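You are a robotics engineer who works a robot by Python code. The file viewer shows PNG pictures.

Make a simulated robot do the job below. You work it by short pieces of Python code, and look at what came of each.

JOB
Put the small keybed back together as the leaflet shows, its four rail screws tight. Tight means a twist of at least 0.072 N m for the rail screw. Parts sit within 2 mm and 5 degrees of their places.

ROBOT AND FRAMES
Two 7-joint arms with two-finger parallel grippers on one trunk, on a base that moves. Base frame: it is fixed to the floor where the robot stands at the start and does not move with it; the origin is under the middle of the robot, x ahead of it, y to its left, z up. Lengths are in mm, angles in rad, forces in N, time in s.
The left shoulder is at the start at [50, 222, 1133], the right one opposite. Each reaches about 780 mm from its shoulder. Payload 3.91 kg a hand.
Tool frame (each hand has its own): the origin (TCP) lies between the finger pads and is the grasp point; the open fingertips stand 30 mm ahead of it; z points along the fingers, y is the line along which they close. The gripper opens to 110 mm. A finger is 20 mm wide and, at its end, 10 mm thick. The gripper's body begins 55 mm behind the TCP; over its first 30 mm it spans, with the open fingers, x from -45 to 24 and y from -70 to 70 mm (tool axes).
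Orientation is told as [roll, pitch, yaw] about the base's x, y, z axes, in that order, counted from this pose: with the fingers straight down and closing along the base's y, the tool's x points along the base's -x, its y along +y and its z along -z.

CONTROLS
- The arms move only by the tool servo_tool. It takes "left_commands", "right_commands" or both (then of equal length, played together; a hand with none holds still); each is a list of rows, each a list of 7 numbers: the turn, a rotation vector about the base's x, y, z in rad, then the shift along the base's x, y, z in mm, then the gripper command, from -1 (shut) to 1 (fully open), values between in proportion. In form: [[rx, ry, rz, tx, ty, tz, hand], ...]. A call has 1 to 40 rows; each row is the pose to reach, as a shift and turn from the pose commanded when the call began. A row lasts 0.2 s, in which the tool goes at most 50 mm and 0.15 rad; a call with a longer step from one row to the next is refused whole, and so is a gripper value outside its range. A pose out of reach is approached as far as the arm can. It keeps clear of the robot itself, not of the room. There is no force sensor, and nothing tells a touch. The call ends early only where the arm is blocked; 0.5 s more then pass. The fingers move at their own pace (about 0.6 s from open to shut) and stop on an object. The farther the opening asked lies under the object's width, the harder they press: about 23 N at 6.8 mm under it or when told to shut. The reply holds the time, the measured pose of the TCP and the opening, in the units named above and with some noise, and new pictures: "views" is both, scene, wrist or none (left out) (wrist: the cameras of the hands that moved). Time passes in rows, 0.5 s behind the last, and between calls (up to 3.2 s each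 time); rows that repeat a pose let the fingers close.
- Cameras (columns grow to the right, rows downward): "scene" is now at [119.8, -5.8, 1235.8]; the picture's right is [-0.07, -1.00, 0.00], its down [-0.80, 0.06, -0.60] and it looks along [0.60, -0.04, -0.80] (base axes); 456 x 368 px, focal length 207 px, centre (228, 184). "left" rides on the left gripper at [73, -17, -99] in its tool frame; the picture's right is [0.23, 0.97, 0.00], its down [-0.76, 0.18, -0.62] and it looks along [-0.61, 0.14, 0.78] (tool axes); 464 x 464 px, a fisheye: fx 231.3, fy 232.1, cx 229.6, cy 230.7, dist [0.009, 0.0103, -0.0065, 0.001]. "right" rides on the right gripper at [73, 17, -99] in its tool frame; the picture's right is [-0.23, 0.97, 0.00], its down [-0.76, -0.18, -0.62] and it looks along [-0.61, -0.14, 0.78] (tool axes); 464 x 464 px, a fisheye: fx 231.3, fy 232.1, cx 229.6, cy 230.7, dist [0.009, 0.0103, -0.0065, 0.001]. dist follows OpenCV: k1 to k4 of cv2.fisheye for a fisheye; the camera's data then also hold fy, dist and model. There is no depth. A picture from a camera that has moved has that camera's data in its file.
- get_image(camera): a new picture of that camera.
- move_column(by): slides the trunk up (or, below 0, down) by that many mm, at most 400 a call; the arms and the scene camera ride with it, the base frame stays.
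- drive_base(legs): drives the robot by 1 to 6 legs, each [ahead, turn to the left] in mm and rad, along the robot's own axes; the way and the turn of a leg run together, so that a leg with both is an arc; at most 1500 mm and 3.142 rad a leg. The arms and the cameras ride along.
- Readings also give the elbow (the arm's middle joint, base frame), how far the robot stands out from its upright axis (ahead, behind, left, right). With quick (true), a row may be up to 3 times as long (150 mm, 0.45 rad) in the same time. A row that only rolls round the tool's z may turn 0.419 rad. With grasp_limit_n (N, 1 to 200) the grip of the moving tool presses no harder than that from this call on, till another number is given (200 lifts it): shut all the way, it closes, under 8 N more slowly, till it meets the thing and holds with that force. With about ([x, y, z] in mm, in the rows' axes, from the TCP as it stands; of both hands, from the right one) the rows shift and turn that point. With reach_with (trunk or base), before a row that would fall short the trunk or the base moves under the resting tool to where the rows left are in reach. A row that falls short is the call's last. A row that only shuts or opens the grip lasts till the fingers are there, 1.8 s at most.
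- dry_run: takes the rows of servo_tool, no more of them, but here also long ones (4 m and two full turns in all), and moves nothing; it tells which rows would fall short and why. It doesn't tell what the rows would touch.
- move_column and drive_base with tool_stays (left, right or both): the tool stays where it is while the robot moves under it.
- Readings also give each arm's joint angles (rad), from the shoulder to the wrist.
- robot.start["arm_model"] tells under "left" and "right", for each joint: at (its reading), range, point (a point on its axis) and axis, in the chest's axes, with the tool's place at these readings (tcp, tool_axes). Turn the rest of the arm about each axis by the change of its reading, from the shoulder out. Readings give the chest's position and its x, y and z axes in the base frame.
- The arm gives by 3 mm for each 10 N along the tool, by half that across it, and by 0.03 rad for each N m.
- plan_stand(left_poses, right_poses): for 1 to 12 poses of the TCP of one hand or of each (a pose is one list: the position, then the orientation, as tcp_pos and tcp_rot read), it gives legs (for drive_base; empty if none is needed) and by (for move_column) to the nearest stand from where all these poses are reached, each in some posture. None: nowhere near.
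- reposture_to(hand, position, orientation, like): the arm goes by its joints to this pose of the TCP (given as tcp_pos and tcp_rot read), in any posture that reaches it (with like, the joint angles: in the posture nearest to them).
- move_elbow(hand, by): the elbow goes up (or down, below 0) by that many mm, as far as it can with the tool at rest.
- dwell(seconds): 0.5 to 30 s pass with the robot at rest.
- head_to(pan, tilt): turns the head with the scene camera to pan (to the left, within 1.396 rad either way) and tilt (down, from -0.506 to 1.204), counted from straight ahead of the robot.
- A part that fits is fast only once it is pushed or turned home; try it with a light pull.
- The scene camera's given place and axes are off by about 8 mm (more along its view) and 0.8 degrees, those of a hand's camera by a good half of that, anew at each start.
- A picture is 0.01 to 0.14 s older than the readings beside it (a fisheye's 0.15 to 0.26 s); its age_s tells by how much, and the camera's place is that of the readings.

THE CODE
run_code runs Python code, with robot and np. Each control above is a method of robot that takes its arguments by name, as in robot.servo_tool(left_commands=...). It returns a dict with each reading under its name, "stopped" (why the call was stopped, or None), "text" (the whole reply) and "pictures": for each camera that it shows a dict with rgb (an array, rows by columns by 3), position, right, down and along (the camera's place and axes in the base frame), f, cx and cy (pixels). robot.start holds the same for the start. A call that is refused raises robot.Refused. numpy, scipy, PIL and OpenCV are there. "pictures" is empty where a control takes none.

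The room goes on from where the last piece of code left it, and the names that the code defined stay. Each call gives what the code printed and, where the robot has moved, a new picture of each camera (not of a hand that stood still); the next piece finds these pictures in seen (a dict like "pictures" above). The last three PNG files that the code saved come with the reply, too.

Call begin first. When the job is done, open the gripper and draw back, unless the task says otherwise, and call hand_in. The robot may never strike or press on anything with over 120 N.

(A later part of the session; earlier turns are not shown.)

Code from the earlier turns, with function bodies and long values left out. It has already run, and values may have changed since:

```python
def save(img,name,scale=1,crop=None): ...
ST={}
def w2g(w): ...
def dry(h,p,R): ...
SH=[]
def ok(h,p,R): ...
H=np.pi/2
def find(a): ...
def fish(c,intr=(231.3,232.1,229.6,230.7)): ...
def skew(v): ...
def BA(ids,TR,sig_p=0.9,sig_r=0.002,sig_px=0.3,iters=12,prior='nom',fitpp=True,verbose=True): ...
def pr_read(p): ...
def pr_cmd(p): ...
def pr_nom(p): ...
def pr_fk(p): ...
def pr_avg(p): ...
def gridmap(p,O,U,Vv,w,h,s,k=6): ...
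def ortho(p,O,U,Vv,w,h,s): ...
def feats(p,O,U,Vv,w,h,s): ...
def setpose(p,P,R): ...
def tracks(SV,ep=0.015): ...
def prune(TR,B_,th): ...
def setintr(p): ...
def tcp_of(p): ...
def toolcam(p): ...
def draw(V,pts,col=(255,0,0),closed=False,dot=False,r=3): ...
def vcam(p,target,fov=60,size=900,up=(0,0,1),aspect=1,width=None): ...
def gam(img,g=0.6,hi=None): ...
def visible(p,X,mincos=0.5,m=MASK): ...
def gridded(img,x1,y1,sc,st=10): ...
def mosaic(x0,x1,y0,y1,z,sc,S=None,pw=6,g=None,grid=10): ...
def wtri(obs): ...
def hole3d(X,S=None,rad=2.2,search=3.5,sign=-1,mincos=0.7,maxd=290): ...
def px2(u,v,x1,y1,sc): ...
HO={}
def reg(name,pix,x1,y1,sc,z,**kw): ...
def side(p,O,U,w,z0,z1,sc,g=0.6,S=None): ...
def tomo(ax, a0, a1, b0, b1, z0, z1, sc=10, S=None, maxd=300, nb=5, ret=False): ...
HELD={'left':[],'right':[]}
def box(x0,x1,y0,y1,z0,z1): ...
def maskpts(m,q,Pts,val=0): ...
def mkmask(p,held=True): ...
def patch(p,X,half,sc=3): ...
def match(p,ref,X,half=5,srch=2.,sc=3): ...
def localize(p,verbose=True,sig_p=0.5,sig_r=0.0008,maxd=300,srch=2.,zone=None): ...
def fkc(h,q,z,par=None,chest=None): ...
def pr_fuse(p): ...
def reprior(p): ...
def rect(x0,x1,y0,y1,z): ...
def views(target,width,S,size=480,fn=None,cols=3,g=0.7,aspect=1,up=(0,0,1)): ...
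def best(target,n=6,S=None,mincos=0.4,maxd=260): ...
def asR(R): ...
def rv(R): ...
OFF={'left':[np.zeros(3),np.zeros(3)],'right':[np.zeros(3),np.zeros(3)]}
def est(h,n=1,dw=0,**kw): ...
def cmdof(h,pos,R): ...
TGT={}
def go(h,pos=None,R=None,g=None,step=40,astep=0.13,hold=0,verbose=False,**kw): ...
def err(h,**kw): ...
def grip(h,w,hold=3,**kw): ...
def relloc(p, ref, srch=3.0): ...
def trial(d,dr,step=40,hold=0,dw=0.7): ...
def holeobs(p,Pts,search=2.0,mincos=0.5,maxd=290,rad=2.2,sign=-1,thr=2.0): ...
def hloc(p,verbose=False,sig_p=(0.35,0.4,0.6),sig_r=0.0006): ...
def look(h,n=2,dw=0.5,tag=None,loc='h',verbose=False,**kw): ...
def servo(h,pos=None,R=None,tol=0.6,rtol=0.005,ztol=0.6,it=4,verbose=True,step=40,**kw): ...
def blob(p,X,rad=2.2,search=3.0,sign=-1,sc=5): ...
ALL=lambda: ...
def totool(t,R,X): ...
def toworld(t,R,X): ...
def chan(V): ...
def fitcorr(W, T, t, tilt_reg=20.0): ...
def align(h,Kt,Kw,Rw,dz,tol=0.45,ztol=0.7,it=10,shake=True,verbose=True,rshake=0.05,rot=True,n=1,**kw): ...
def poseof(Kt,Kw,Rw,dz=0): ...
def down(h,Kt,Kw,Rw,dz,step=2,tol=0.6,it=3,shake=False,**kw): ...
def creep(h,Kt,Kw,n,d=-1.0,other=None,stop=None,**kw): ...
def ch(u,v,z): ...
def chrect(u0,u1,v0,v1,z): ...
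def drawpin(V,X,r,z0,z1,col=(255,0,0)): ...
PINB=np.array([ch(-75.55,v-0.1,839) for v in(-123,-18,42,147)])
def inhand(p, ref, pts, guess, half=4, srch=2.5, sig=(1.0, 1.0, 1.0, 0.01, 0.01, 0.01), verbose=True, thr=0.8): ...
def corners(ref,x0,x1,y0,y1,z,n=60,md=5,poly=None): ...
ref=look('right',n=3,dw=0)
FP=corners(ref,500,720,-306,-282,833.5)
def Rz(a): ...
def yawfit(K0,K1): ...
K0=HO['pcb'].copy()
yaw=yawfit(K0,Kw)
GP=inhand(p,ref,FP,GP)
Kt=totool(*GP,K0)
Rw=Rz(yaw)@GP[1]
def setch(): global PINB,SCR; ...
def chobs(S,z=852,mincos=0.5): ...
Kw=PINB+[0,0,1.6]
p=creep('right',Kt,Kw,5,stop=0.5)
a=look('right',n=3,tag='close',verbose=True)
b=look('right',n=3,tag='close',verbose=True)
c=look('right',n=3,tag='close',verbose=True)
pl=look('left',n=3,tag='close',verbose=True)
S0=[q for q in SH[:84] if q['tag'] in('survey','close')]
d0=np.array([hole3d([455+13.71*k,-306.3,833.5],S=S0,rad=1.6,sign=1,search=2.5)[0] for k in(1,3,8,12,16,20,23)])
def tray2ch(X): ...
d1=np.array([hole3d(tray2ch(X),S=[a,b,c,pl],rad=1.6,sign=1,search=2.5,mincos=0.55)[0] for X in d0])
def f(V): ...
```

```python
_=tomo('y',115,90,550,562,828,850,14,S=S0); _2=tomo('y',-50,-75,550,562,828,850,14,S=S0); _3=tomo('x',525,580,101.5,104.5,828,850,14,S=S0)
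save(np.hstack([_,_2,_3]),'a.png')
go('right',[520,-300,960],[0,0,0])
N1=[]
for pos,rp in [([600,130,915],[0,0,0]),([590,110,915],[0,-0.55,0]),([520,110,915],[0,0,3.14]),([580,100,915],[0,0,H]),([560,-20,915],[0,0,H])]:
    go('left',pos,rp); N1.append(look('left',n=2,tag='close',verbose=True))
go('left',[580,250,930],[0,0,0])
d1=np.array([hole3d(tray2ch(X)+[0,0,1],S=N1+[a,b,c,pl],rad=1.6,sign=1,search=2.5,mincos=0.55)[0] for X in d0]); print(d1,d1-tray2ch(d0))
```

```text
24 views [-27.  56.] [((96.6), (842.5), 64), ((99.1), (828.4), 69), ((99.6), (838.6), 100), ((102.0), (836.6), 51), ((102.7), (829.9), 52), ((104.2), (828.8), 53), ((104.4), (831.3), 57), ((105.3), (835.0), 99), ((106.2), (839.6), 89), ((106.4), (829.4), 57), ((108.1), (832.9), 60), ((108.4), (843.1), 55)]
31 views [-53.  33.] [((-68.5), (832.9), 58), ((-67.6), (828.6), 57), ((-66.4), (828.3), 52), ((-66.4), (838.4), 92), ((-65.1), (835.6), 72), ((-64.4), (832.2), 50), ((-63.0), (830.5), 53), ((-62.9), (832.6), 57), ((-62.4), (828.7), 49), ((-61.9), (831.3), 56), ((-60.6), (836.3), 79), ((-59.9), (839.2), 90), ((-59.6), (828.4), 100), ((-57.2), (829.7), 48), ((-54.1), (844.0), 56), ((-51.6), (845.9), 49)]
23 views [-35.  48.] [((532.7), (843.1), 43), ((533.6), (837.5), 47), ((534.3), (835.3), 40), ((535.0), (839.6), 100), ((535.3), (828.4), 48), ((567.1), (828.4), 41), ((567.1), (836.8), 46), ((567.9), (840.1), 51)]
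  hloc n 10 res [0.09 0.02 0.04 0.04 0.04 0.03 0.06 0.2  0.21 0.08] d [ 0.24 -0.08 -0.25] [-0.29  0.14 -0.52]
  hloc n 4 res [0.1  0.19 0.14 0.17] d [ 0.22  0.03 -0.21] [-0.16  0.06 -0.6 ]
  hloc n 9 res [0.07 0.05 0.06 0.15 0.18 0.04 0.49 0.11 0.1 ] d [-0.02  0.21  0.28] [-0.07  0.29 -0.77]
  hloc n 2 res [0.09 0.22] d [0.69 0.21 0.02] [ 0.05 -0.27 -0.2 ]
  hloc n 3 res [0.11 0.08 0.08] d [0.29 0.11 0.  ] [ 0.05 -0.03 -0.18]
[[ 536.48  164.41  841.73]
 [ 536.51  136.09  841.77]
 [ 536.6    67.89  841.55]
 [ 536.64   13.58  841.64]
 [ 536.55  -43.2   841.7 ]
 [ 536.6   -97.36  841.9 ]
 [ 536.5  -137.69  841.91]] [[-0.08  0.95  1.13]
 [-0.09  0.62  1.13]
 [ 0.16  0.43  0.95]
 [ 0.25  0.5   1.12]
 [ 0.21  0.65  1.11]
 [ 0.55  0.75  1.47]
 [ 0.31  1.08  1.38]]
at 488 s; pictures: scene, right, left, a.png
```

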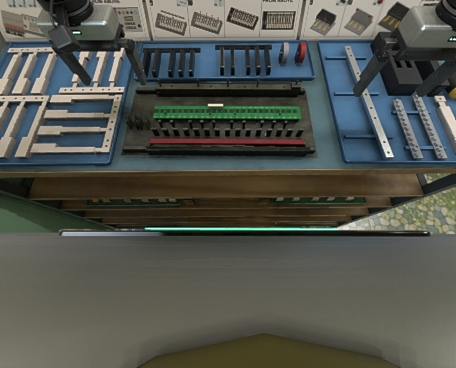

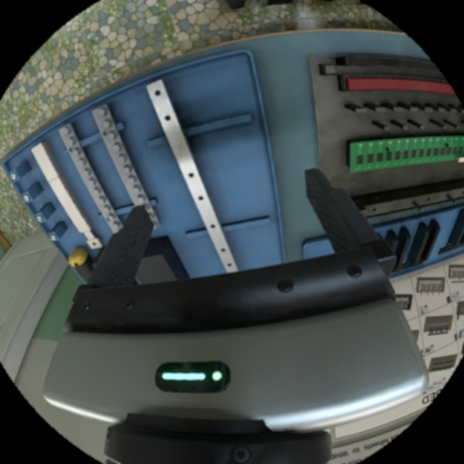

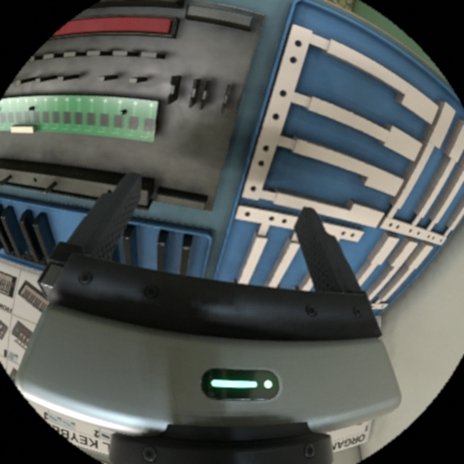

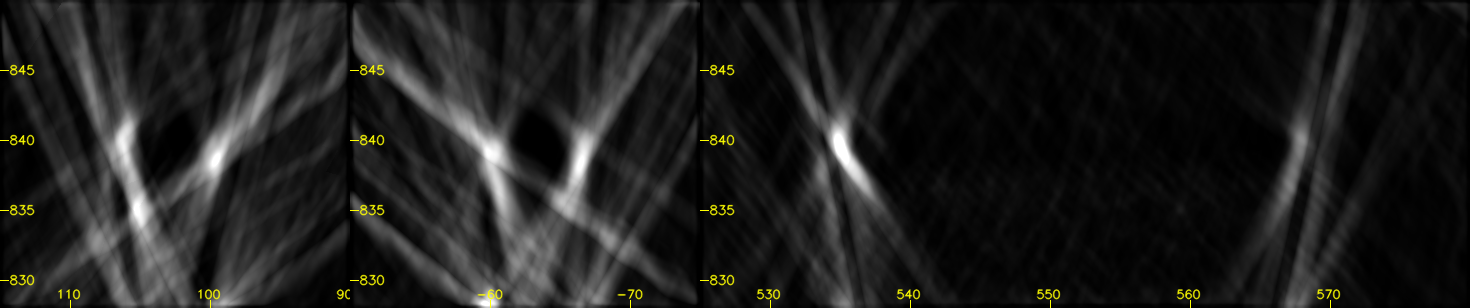

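```python
def approach(h,pos,R,w,hover=16,high=60,tol=0.6):
    pos=np.array(pos,float)
    go(h,pos+[0,0,high],R,g=w2g(w),hold=1)
    servo(h,pos+[0,0,hover],step=15,tol=tol,it=3)
    p=servo(h,pos,step=3,tol=tol,it=2,ztol=0.55); return p
def close_lift(h,K0,FPf,held,lift=12,half=4,**kw):
    ref=look(h,n=3,dw=0); tg,Rg=tcp_of(ref); FP=FPf(ref)
    grip(h,0,hold=4,**kw); go(h,TGT[h][0]+[0,0,lift],step=3); HELD[h]=held
    p=look(h,n=3); GP=inhand(p,ref,FP,(tg,Rg),half=half); return dict(ref=ref,FP=FP,GP=GP,K0=np.array(K0,float),h=h,half=half)
def retarget(J,Kw,p=None,tilt=None):
    if p is not None: J['GP']=inhand(p,J['ref'],J['FP'],J['GP'],half=J['half'])
    Kt=totool(*J['GP'],J['K0']); Rw=Rz(yawfit(J['K0'],Kw))@(np.eye(3) if J.get('level') is None else J['level'])@J['GP'][1]; return Kt,np.array(Kw,float),Rw
p=approach('right',[515.5,-413.4,861.3],[0,0,0],28)
K0=HO['r12'].copy(); K0[:,2]=834.5
J=close_lift('right',K0,lambda r:corners(r,438,595,-420,-406,835.5,n=40,md=4),[box(-83,83,-12,12,20,31)])
print(totool(*J['GP'],K0))
```

```text
servo right 2 at [ 515.14 -413.49  877.14] e [-0.36 -0.09 -0.16] [ 0.  -2.4  0.6] n 4
  servo right 1 at [ 515.98 -413.37  861.29] e [ 0.48  0.03 -0.01] [ 0.5 -1.6  0.4] n 4
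  grip right asked 0 reads 19.0
  inhand n 13 med 0.07 shift [-0.07 -0.28 -0.29] rot [-4.9 -1.  -1.3]
[[-51.89  -4.59  26.66]
 [ 53.04  -4.65  26.38]]
at 499 s; pictures: scene, right
```

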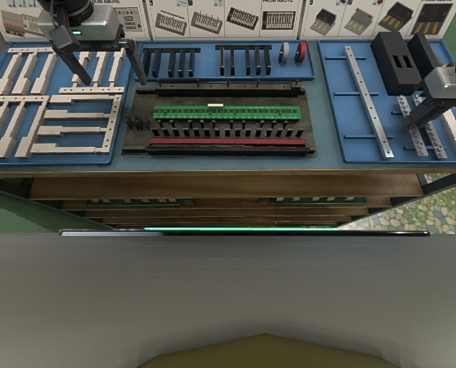

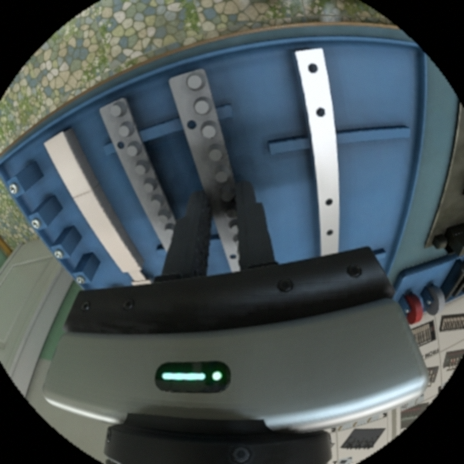

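```python
go('left',[540,420,1000],[0,0,0.6])
Kt,Kw,Rw=retarget(J,PINB[[2,3]]+[0,0,5.2])
go('right',[515.5,-413.4,930],step=20)
go('right',poseof(Kt,Kw,Rw,60),Rw,step=35,astep=0.1)
go('right',poseof(Kt,Kw,Rw,20),step=10)
p=look('right',n=3,verbose=True); Kt,Kw,Rw=retarget(J,Kw,p); print(Kt); go('right',poseof(Kt,Kw,Rw,20),Rw)
p=align('right',Kt,Kw,Rw,20,tol=0.6,ztol=0.7,rshake=0.04)
p=down('right',Kt,Kw,Rw,9,tol=0.4,shake=True,it=6)
def chk(p,Kt,pins,r=1.5,z0=840,z1=848.5):
    t,R=tcp_of(p)
    def f(V):
        draw(V,toworld(t,R,Kt),(255,0,255),dot=True)
        for X in pins: drawpin(V,X,r,z0,z1)
    return f
save(views([550,125,850],130,[p],fn=chk(p,Kt,PINB),size=800,cols=1),'a.png')
```

```text
hloc n 2 res [0.11 0.06] d [0.   0.46 0.08] [ 0.1   0.01 -0.05]
  inhand n 11 med 0.25 shift [-0.04  0.22  0.32] rot [-5.2 -1.8  1.2]
[[-51.92  -4.87  27.1 ]
 [ 53.01  -4.81  26.63]]
  align 0 mean [ 0.14  1.17 -0.12] lat 1.22 latr 0.27 zspread 0.00 er [-0.1 -3.6 -5.1] n 2
  align 1 mean [ 1.01 -0.28  0.37] lat 1.26 latr 0.21 zspread 0.10 er [-0.9  5.5 -4. ] n 2
  align 2 mean [-0.13 -0.18  0.32] lat 0.43 latr 0.27 zspread 0.08 er [-0.7  5.4 -5.1] n 2
  align 0 mean [ 0.01 -0.65  0.3 ] lat 0.74 latr 0.26 zspread 0.14 er [-1.3  6.1 -4.9] n 2
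  align 1 mean [ 0.05  0.44 -0.86] lat 0.53 latr 0.28 zspread 0.13 er [-1.2  5.7 -5.4] n 2
  align 2 mean [ 0.14 -0.33  0.72] lat 0.56 latr 0.28 zspread 0.05 er [-0.5  5.5 -5.3] n 2
  align 3 mean [-0.08 -0.16  0.69] lat 0.38 latr 0.28 zspread 0.05 er [-0.4  5.6 -5.2] n 2
at 515 s; pictures: scene, right, left, a.png
```

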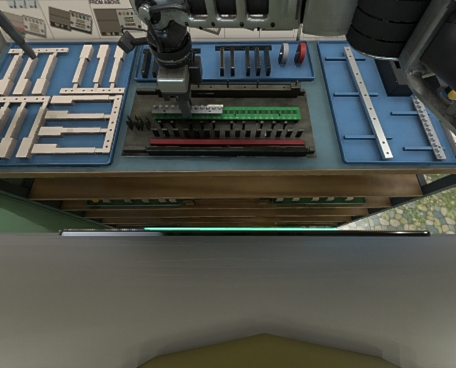

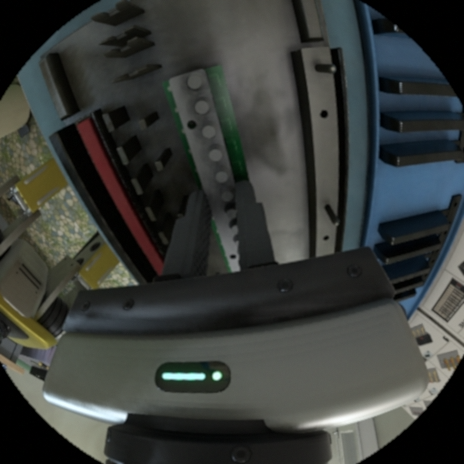

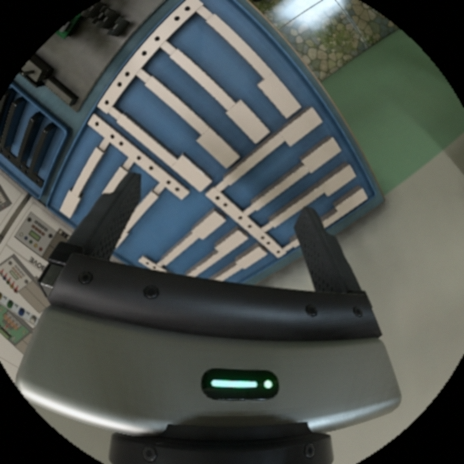

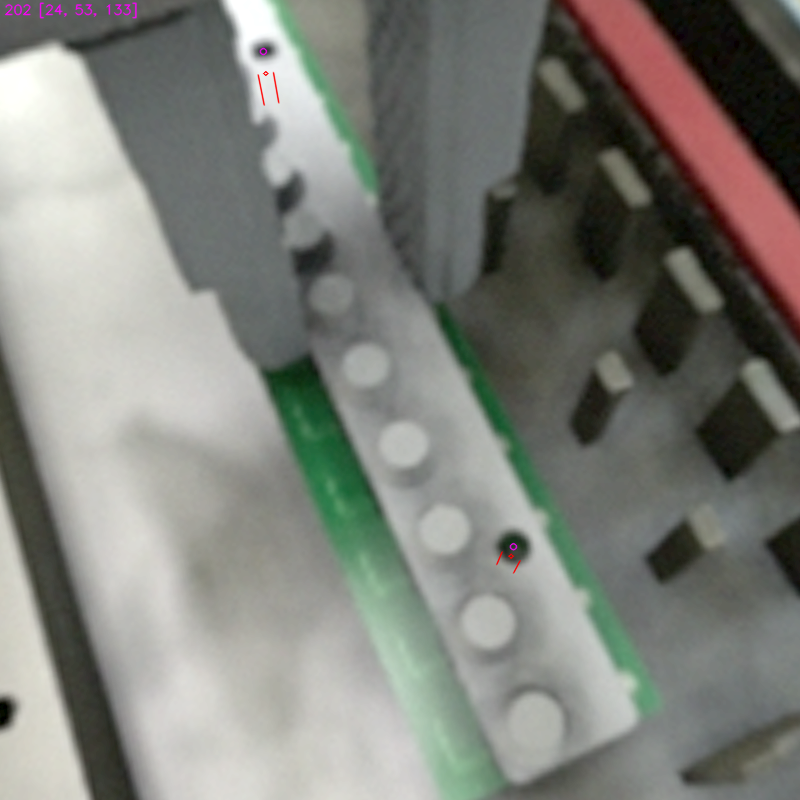

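```python
def insert(h,Kt,Kw,dz_end,stop=1.6,step=1.0,lat=0.5,maxn=25,verbose=True,**kw):
    for i in range(maxn):
        go(h,TGT[h][0]+[0,0,-step]); p=look(h,n=1,dw=0.5,**kw); t,R=tcp_of(p); e=toworld(t,R,Kt)-Kw; lag=t[2]-TGT[h][0][2]; m=e.mean(0)
        if verbose: print('  ins',m,'lat %.2f'%np.linalg.norm(e[:,:2],axis=1).max(),'lag %.2f'%lag,'er',(rv(R@TGT[h][1].T)*1000).round(1),'n',p.get('nloc'))
        if m[2]<dz_end+0.5: print('  reached'); break
        if lag>stop: print('  resistance'); break
        OFF[h][0][:2]-=np.clip(np.where(np.abs(m[:2])>lat,0.6*m[:2],0),-0.6,0.6)
    p['e']=e; return p
p=insert('right',Kt,Kw,1.3,stop=2)
f=chk(p,Kt,PINB); im1=views([550,125,845],130,[p],fn=f,size=700,cols=1)
if p['e'][:,2].mean()<2.5:
    grip('right',26); HELD['right']=[]; go('right',TGT['right'][0]+[0,0,25],step=4); p2=look('right',n=3,tag='close'); im1=np.hstack([im1,views([550,125,845],130,[p2],size=700,cols=1)])
save(im1,'a.png')
```

```text
ins [-0.06 -0.15  8.72] lat 0.34 lag 0.69 er [-0.5  6.  -5.1] n 2
  ins [-0.05 -0.08  7.28] lat 0.35 lag 0.26 er [-0.4  5.  -5.7] n 2
  ins [-0.62  0.    5.91] lat 0.94 lag -0.12 er [-0.7  5.9 -6.1] n 2
  ins [-0.65  0.12  6.02] lat 0.98 lag 0.99 er [-0.7  5.8 -6. ] n 2
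  ins [0.22 0.18 4.54] lat 0.55 lag 0.51 er [-0.9  5.2 -5.8] n 2
  ins [0.22 0.16 3.55] lat 0.53 lag 0.52 er [-1.2  6.3 -5.6] n 2
  ins [0.21 0.19 1.97] lat 0.52 lag -0.06 er [-0.6  5.7 -5.5] n 2
  ins [0.18 0.13 1.12] lat 0.44 lag 0.09 er [-1.4  5.9 -4.8] n 2
  reached
  grip right asked 26 reads 26.0
at 526 s; pictures: scene, right, a.png
```

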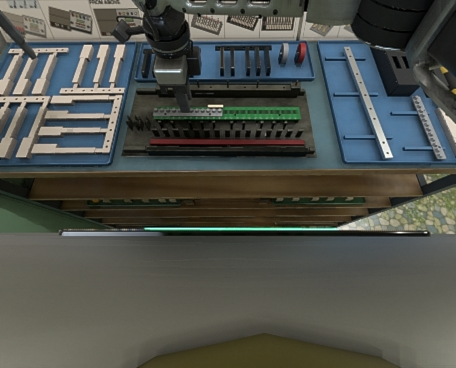

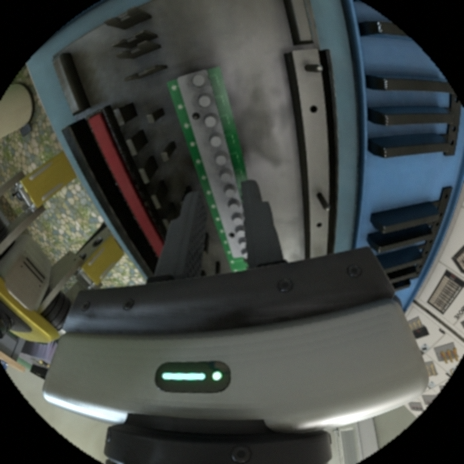

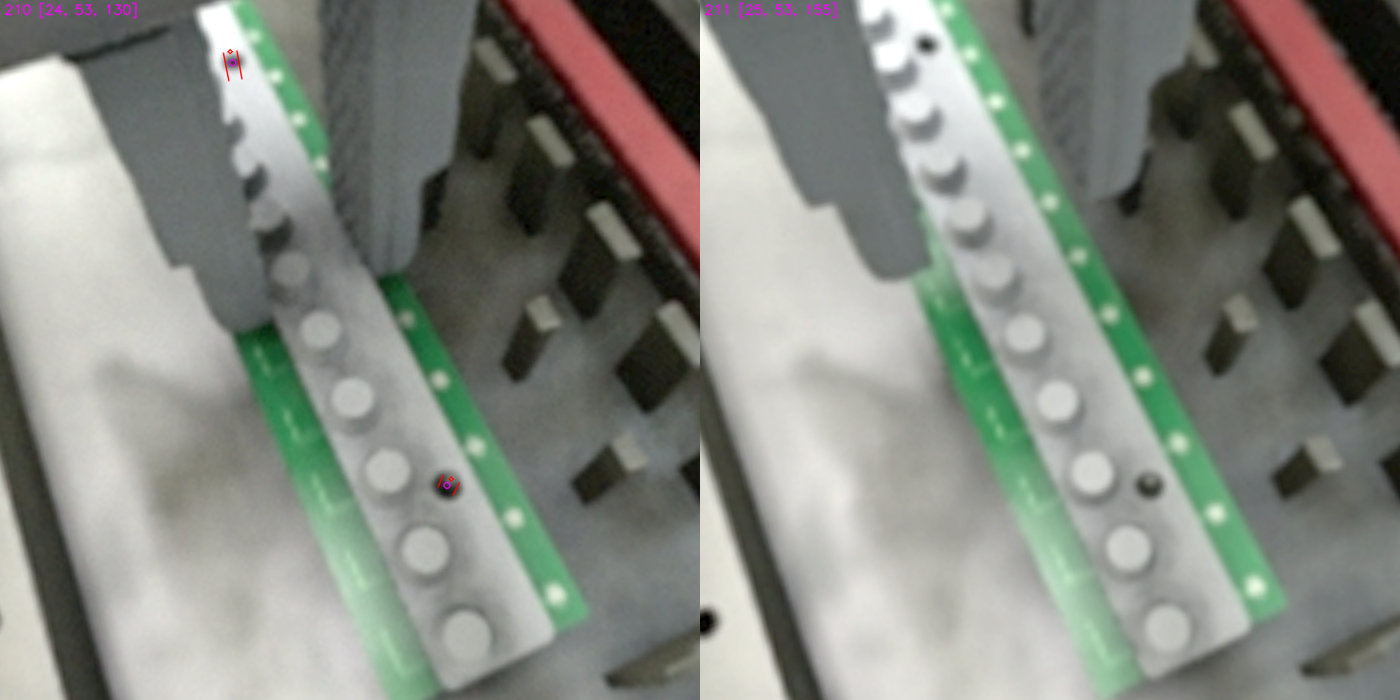

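```python
go('right',[550,60,940],step=20); go('right',[522,-300,940],[0,0,0],step=40)
p=approach('right',[522.4,-466.9,861.3],[0,0,0],28)
K0=HO['r13'].copy(); K0[:,2]=834.5
J=close_lift('right',K0,lambda r:corners(r,438,608,-474,-459,835.5,n=40,md=4),[box(-90,90,-12,12,20,31)])
print(totool(*J['GP'],K0)); GP0=J['GP']
Kt,Kw,Rw=retarget(J,PINB[[0,1]]+[0,0,5.2])
go('right',[522.4,-466.9,930],step=20)
go('right',poseof(Kt,Kw,Rw,60),Rw,step=35,astep=0.1)
go('right',poseof(Kt,Kw,Rw,20),step=10)
p=look('right',n=3,verbose=True); Kt,Kw,Rw=retarget(J,Kw,p); print(Kt); go('right',poseof(Kt,Kw,Rw,20),Rw)
p=align('right',Kt,Kw,Rw,20,tol=0.6,ztol=0.7,rshake=0.04,verbose=False)
p=down('right',Kt,Kw,Rw,9,tol=0.4,shake=True,it=6)
save(views([550,-45,850],150,[p],fn=chk(p,Kt,PINB),size=800,cols=1),'a.png')
```

```text
servo right 2 at [ 522.07 -466.91  876.89] e [-0.33 -0.01 -0.41] [ 1.1 -2.   0.7] n 4
  servo right 0 at [ 522.68 -466.55  861.62] e [0.28 0.35 0.32] [ 0.4 -1.5  0.7] n 4
  grip right asked 0 reads 18.8
  inhand n 17 med 0.11 shift [-0.07 -0.38  0.1 ] rot [-3.  -2.9 -0.4]
[[-45.16  -4.83  27.42]
 [ 59.8   -4.8   26.96]]
  hloc n 2 res [0.11 0.04] d [-0.14  0.47 -0.4 ] [ 0.13 -0.05 -0.12]
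  inhand n 16 med 0.15 shift [-0.03  0.03  0.16] rot [-2.4 -4.4  0.1]
[[-45.19  -4.87  27.79]
 [ 59.77  -4.83  26.87]]
  align 0 mean [-0.43 -0.47 -0.3 ] lat 0.68 latr 0.06 zspread 0.33 er [3.1 1.5 1.1] n 2
  align 1 mean [-0.26 -0.67  0.55] lat 0.73 latr 0.03 zspread 0.33 er [ 3.1  1.4 -0.4] n 2
  align 2 mean [-0.31  0.33 -0.56] lat 0.46 latr 0.02 zspread 0.26 er [2.5 1.2 0.2] n 2
  align 3 mean [0.27 0.45 0.05] lat 0.53 latr 0.05 zspread 0.53 er [-5.   1.3 -0.9] n 2
  align 4 mean [0.45 0.42 0.19] lat 0.64 latr 0.05 zspread 0.53 er [-5.   1.2 -0.9] n 2
  align 5 mean [-0.45  0.4   0.27] lat 0.66 latr 0.06 zspread 0.59 er [-5.7  1.9 -1.1] n 2
  align 6 mean [ 0.6   0.47 -0.11] lat 0.79 latr 0.05 zspread 0.52 er [-4.9  1.  -0.9] n 2
at 561 s; pictures: scene, right, a.png
```

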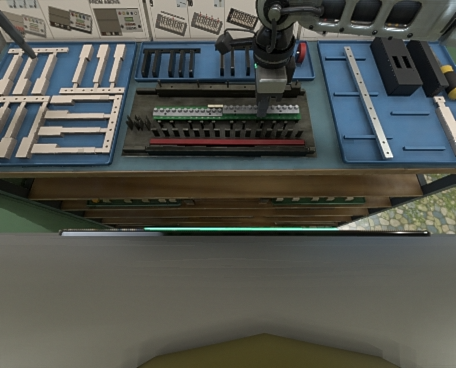

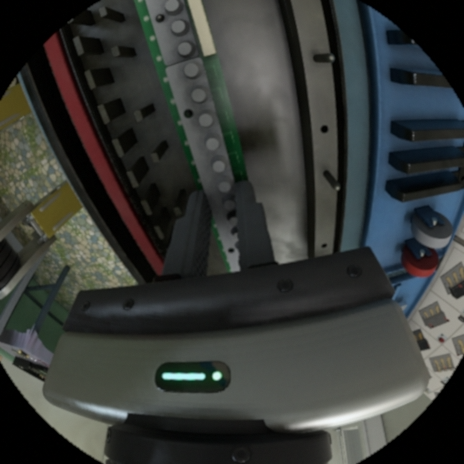

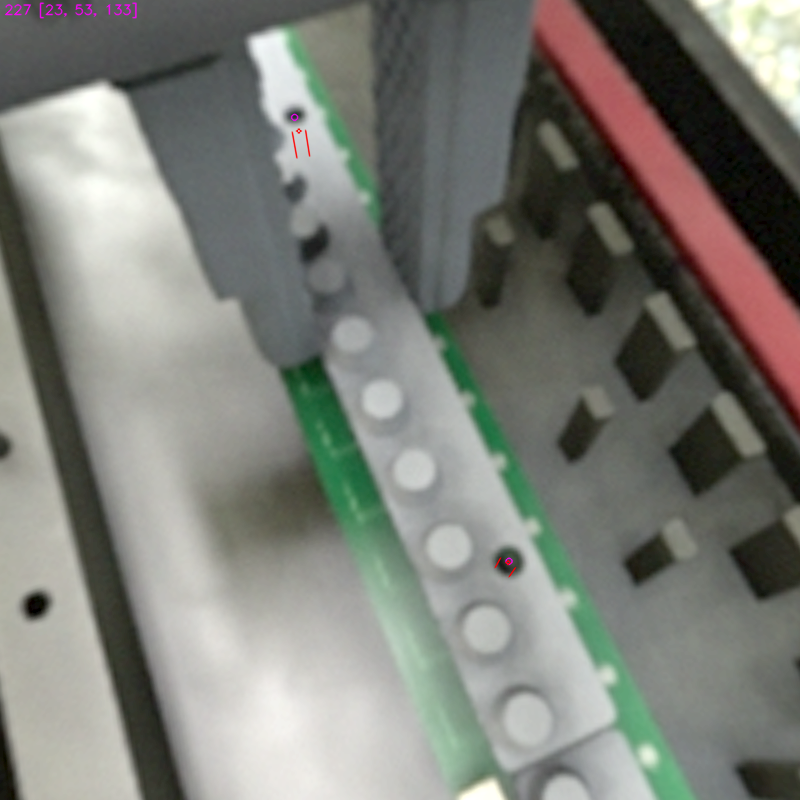

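```python
OFF['right'][0]+=[-0.3,-0.3,0]
p=insert('right',Kt,Kw,0.9,stop=2)
im1=views([550,-45,845],150,[p],fn=chk(p,Kt,PINB),size=700,cols=1)
if p['e'][:,2].mean()<2.5:
    grip('right',26); HELD['right']=[]; go('right',TGT['right'][0]+[0,0,25],step=4); p2=look('right',n=3,tag='close'); im1=np.hstack([im1,views([550,-45,845],150,[p2],size=700,cols=1)])
    go('right',TGT['right'][0]+[0,0,40],g=1)
    W1=[]
    for pos,rp in [([740,-170,925],[0,0,-H]),([735,-110,930],[0,0,-H]),([740,-230,925],[0,0,-H]),([730,-165,925],[0,0,0]),([740,-165,915],[0,-0.6,0]),([720,-165,925],[0,0,-3.14])]:
        o,t=ok('right',pos,rp)
        if not o: print(pos,rp,t[:150]); continue
        go('right',pos,rp); W1.append(look('right',n=3,tag='close',verbose=True))
    save(views([746,-165,850],100,W1,size=480,cols=3),'b.png')
save(im1,'a.png')
```

```text
ins [-0.63  0.55  8.12] lat 0.85 lag 0.15 er [-5.2  1.8  0.1] n 2
  ins [-0.49  0.47  7.03] lat 0.74 lag 0.06 er [-5.1  2.  -1.2] n 2
  ins [-0.47 -0.59  5.45] lat 0.77 lag -0.52 er [-5.6  2.  -0.2] n 1
  ins [-0.59  0.43  4.76] lat 0.76 lag -0.22 er [-4.9  2.4 -0.4] n 1
  ins [-0.52  0.32  3.38] lat 0.65 lag -0.59 er [-5.3  1.7 -0.5] n 1
  ins [0.24 0.65 2.73] lat 0.70 lag -0.24 er [-5.   1.6 -0.9] n 1
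  ins [ 0.27 -0.53  1.53] lat 0.62 lag -0.44 er [-5.3  1.3 -0.3] n 1
  ins [ 0.53 -0.81 -0.29] lat 0.99 lag -1.26 er [-5.4  1.7 -0.3] n 1
  reached
  grip right asked 26 reads 26.0
  hloc n 2 res [0.1 0.1] d [0.03 0.6  0.02] [ 0.29 -0.14  0.08]
  hloc n 2 res [0.16 0.13] d [0.16 0.16 0.01] [ 0.01 -0.    0.13]
  hloc n 5 res [0.26 0.26 0.15 0.21 0.21] d [ 0.16 -0.46  0.51] [-0.38  0.07  0.39]
  hloc n 5 res [0.18 0.07 0.15 0.04 0.19] d [-0.12 -0.75 -0.09] [-0.04 -0.64  0.17]
  hloc n 5 res [0.31 0.21 0.09 0.14 0.33] d [-0.21 -0.34 -0.03] [ 0.19 -0.07  0.58]
at 590 s; pictures: scene, right, b.png, a.png
```

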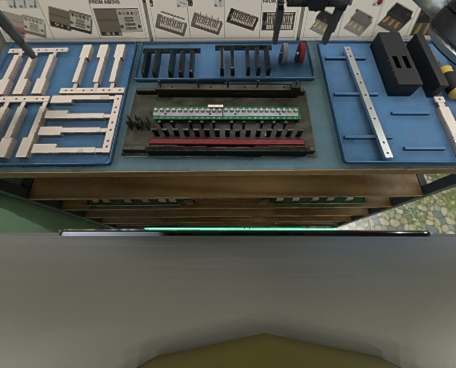

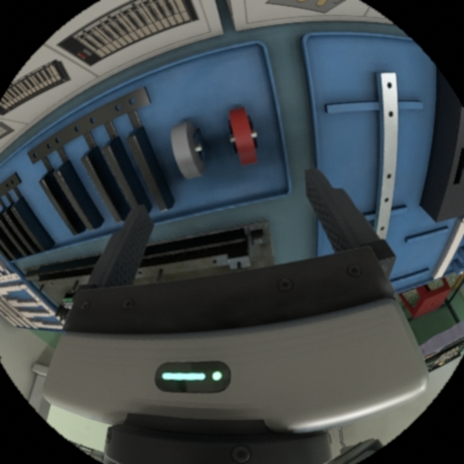

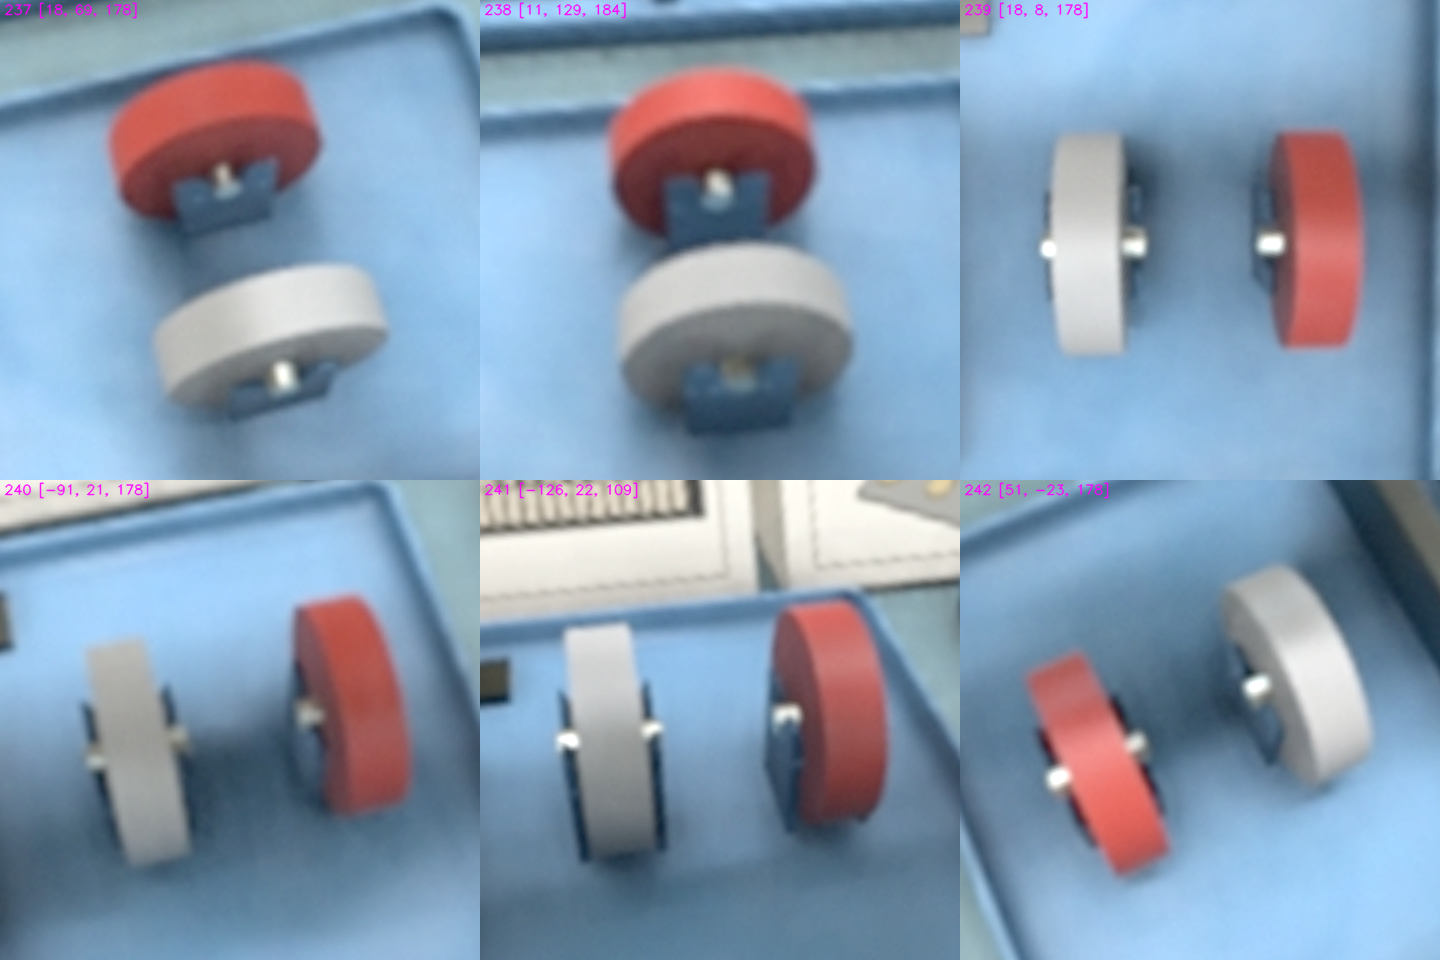

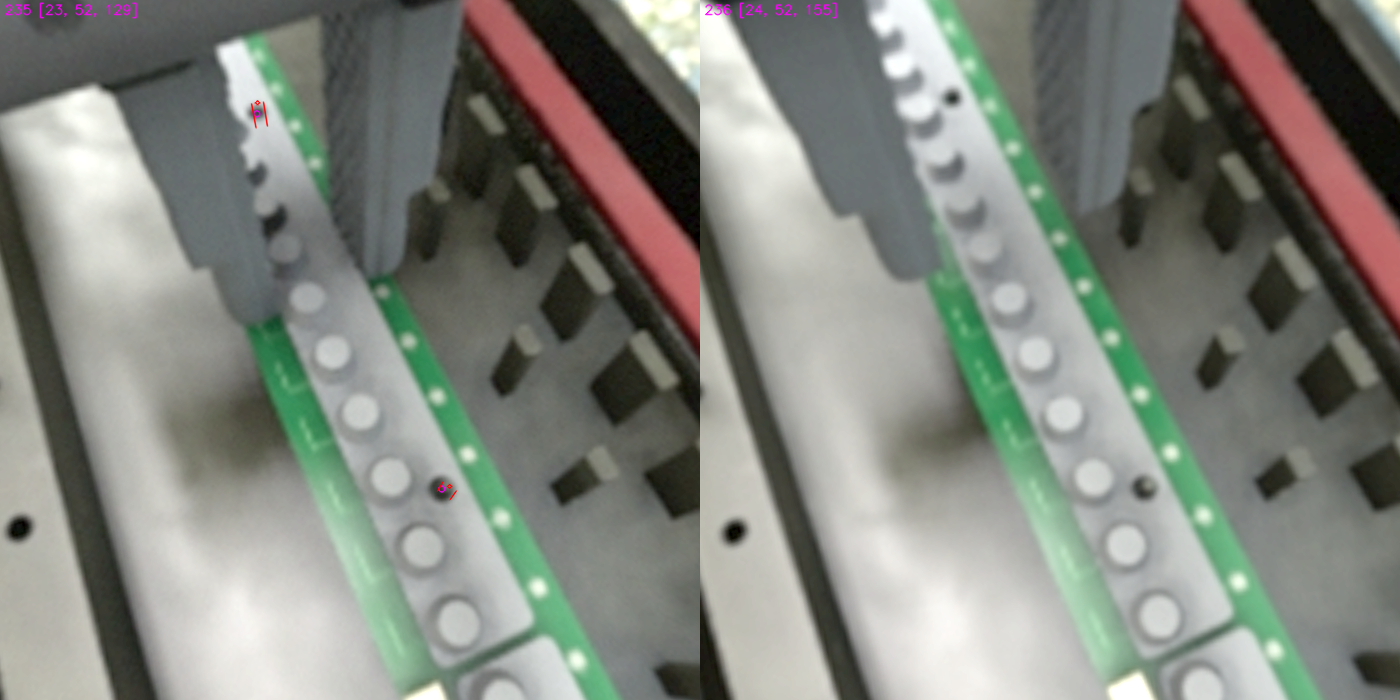

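```python
go('right',[700,-200,960],[0,0,-H]); go('right',[620,-300,960],[0,0,0])
W2=[]; first=True
for pos,rp in [([560,230,915],[0,0,0]),([600,230,905],[0,-0.6,0]),([590,230,912],[0,0.15,0]),([510,290,912],[0,0,H]),([510,200,912],[0,0,H]),([510,170,905],[0.45,0,H]),([470,200,912],[0,0,3.14])]:
    o,t=ok('left',pos,rp)
    if not o: print(pos,rp,t[:150]); continue
    if first: go('left',np.array(pos)+[0,0,50],rp); first=False
    go('left',pos,rp); W2.append(look('left',n=4,tag='close',verbose=True))
go('left',[520,330,980],[0,0,H])
print(chobs(W2))
save(views([521,215,845],75,W2[:6],size=480,cols=3,g=0.6),'a.png')
y_=side(W1[1],[715,-134.5],[1,0],62,820,880,9,g=0.8); y2=side(W1[1],[715,-183.5],[1,0],62,820,880,9,g=0.8)
save(np.hstack([y_,y2,mosaic(715,777,-205,-125,848,540/62,S=W1)[:540]]),'b.png')
```

```text
hloc n 10 res [0.1  0.16 0.09 0.06 0.02 0.09 0.02 0.06 0.08 0.11] d [ 0.01 -0.17 -0.11] [-0.12  0.1   0.04]
  hloc n 7 res [0.2  0.27 0.1  0.02 0.07 0.17 0.19] d [ 0.38 -0.6  -0.08] [-0.46  0.22 -0.27]
  hloc n 9 res [0.17 0.11 0.07 0.09 0.04 0.07 0.08 0.04 0.03] d [-0.25 -0.46 -0.1 ] [ 0.23 -0.25  0.15]
  hloc n 9 res [0.11 0.06 0.1  0.05 0.08 0.1  0.12 0.07 0.07] d [-0.15  0.4  -0.21] [-0.18  0.02  0.15]
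  hloc n 7 res [0.03 0.06 0.17 0.11 0.07 0.11 0.44] d [ 0.34 -0.16  0.61] [ 0.26 -0.05 -0.43]
  hloc n 4 res [0.25 0.09 0.16 0.21] d [ 0.07 -0.68  0.14] [ 0.56  0.17 -0.22]
  hloc n 5 res [0.1  0.07 0.03 0.04 0.1 ] d [0.1  0.46 0.6 ] [ 0.12 -0.12 -0.17]
[[243.     1.     9.     0.24  -0.28]
 [245.     1.     8.     0.05   0.  ]
 [247.     0.     6.    -0.63  -0.02]
 [248.     0.     3.    -0.69   0.19]]
at 616 s; pictures: scene, right, left, a.png, b.png
```

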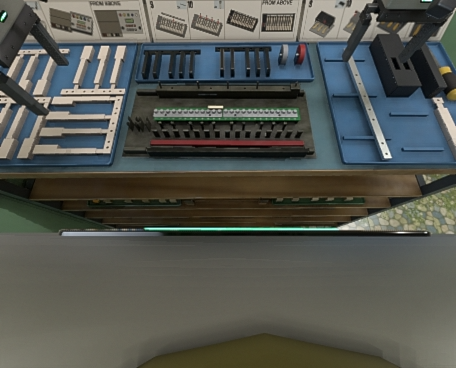

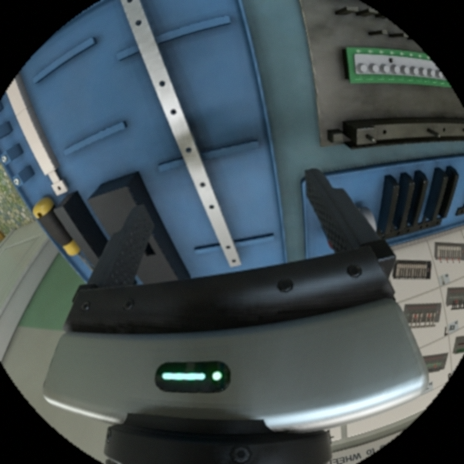

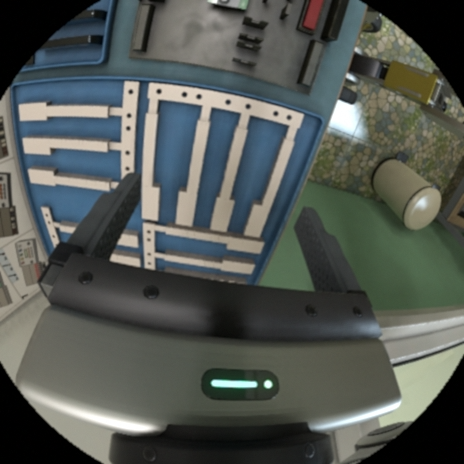

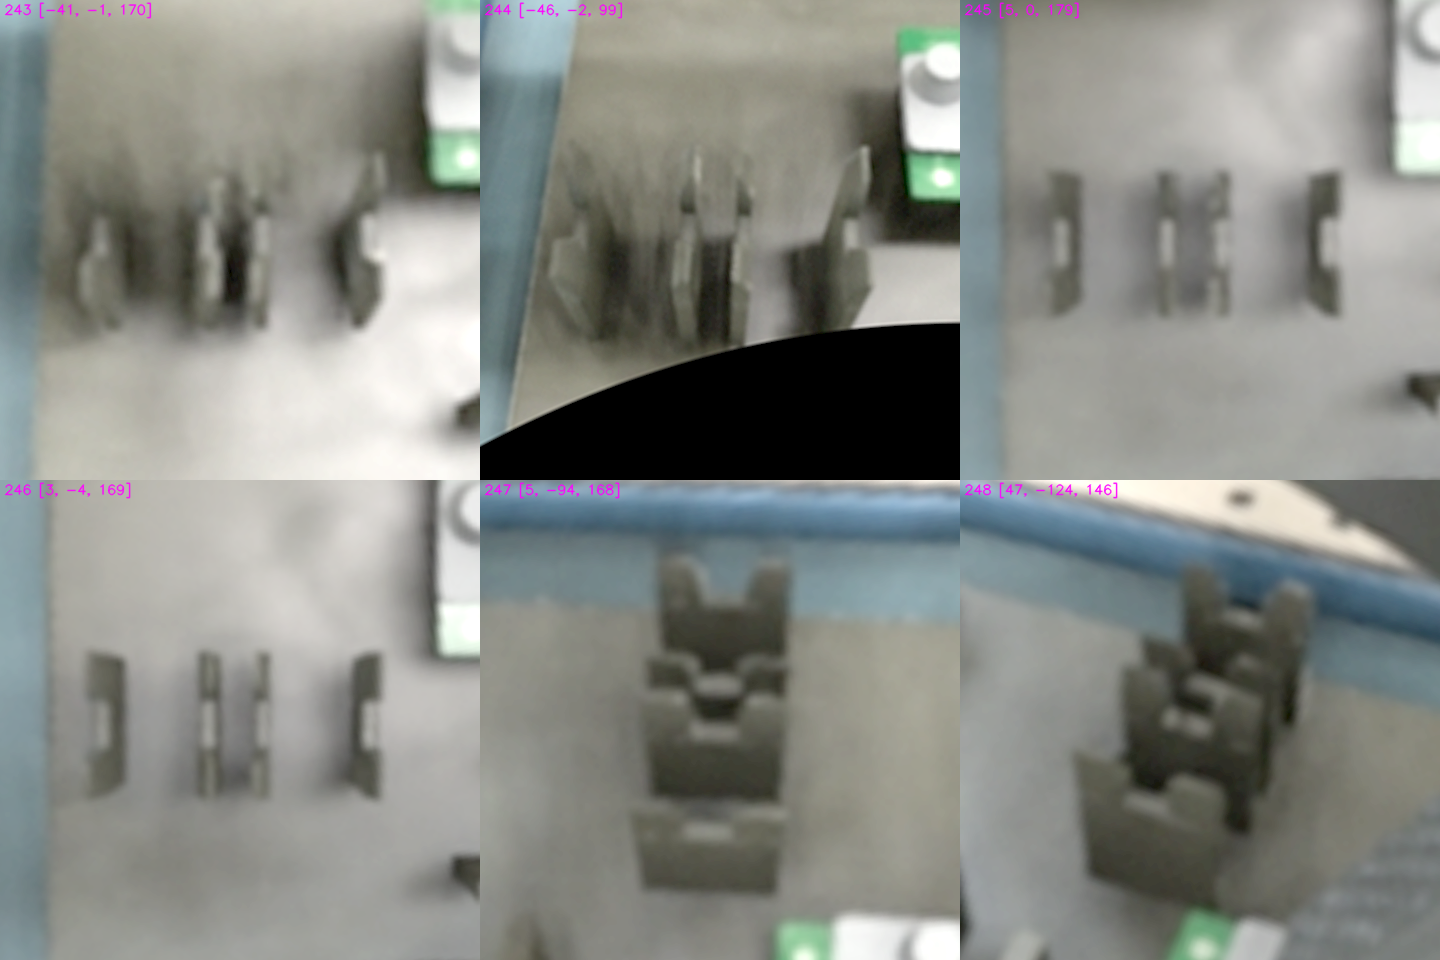

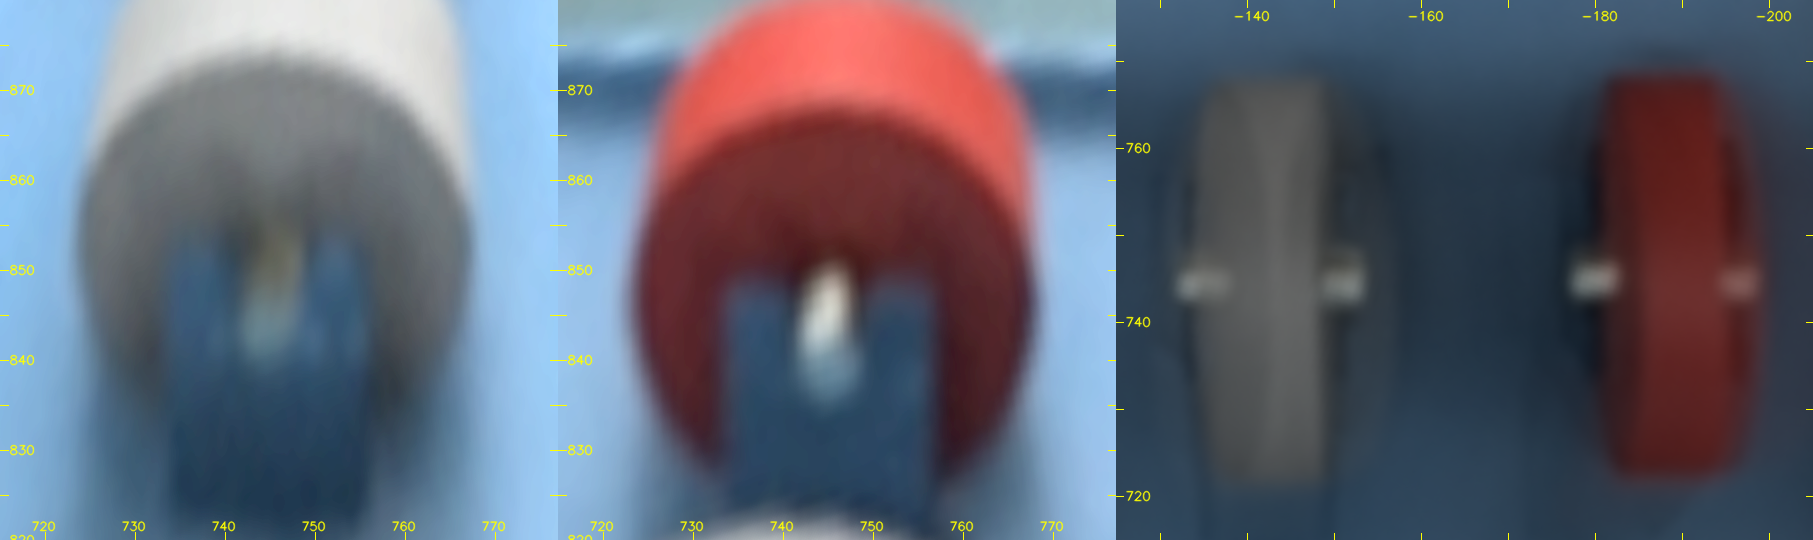

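```python
a_=mosaic(500,545,185,250,848,12,S=W2[2:4],g=0.7,grid=5)
b_=side(W2[4],[545,193.7],[-1,0],45,820,865,12,g=0.7); c_=side(W2[5],[545,193.7],[-1,0],45,820,865,12,g=0.7)
save(np.hstack([a_,b_,c_]),'a.png')
_=tomo('y',250,185,519,523,830,866,14,S=W2); save(_,'b.png')
for pos,rp in [([521,228,905],[0,0,0]),([521,228,890],[0,0,0]),([521,228,890],[0,0,-3.14])]:
    print(pos,rp,dry('right',pos,rp)[:330])
print(dry('left',[745,-143,890],[0,0,0])[:330])
print(ST['trunk travel left (down, up)'],ST['right_joint angles'])
```

```text
7 views [ 1. 41.] [((189.6), (861.8), 63), ((193.6), (846.6), 66), ((194.1), (852.2), 80), ((195.8), (843.2), 69), ((196.4), (848.2), 99), ((197.1), (853.9), 77), ((207.0), (865.6), 64), ((210.1), (860.6), 68), ((210.2), (852.2), 74), ((212.4), (849.4), 93), ((212.6), (855.9), 74), ((212.7), (862.9), 63), ((212.8), (842.4), 68), ((213.2), (833.3), 63), ((217.6), (847.4), 65), ((218.9), (845.6), 78), ((218.9), (851.7), 81), ((219.7), (836.4), 62), ((220.8), (849.1), 91), ((223.5), (845.7), 69), ((224.8), (844.1), 69), ((232.9), (849.2), 67), ((234.9), (851.3), 63), ((235.3), (846.7), 74)]
[521, 228, 905] [0, 0, 0] right hand would fall short: row 1 (row 1: joint 2 at its end (1 is at the shoulder); short by 44.0 mm and 0.0 rad; no clear posture reaches the last pose from here; it does with the tool turned by [0.262, 0.0, 0.0] rad about the base axes; with reach_with the robot looks for a place from which the rows are in reach)
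[521, 228, 890] [0, 0, 0] right hand would fall short: row 1 (row 1: joint 2 at its end (1 is at the shoulder); short by 45.0 mm and 0.0 rad; no clear posture reaches the last pose from here; it does with the tool turned by [0.262, 0.0, 0.0] rad about the base axes; with reach_with the robot looks for a place from which the rows are in reach)
[521, 228, 890] [0, 0, -3.14] right hand would fall short: row 1 (row 1: joint 7 at its end (1 is at the shoulder); short by 400.0 mm and 2.321 rad; no clear posture reaches the last pose from here; it does with the tool turned by [0.262, 0.0, 0.0] rad about the base axes; with reach_with the robot looks for a place from which the rows are in reach)
left hand would fall short: row 1 (row 1: the arm is stretched; short by 130.0 mm and 0.384 rad; no clear posture reaches the last pose from here; it does with the base 200.0 mm ahead and 0.0 to the left; with reach_with the robot looks for a place from which the rows are in reach)
[-400.0, 82.0] [1.346, 0.864, -1.265, 1.449, -1.733, 1.679, -2.585]
at 616 s; pictures: scene, a.png, b.png
```

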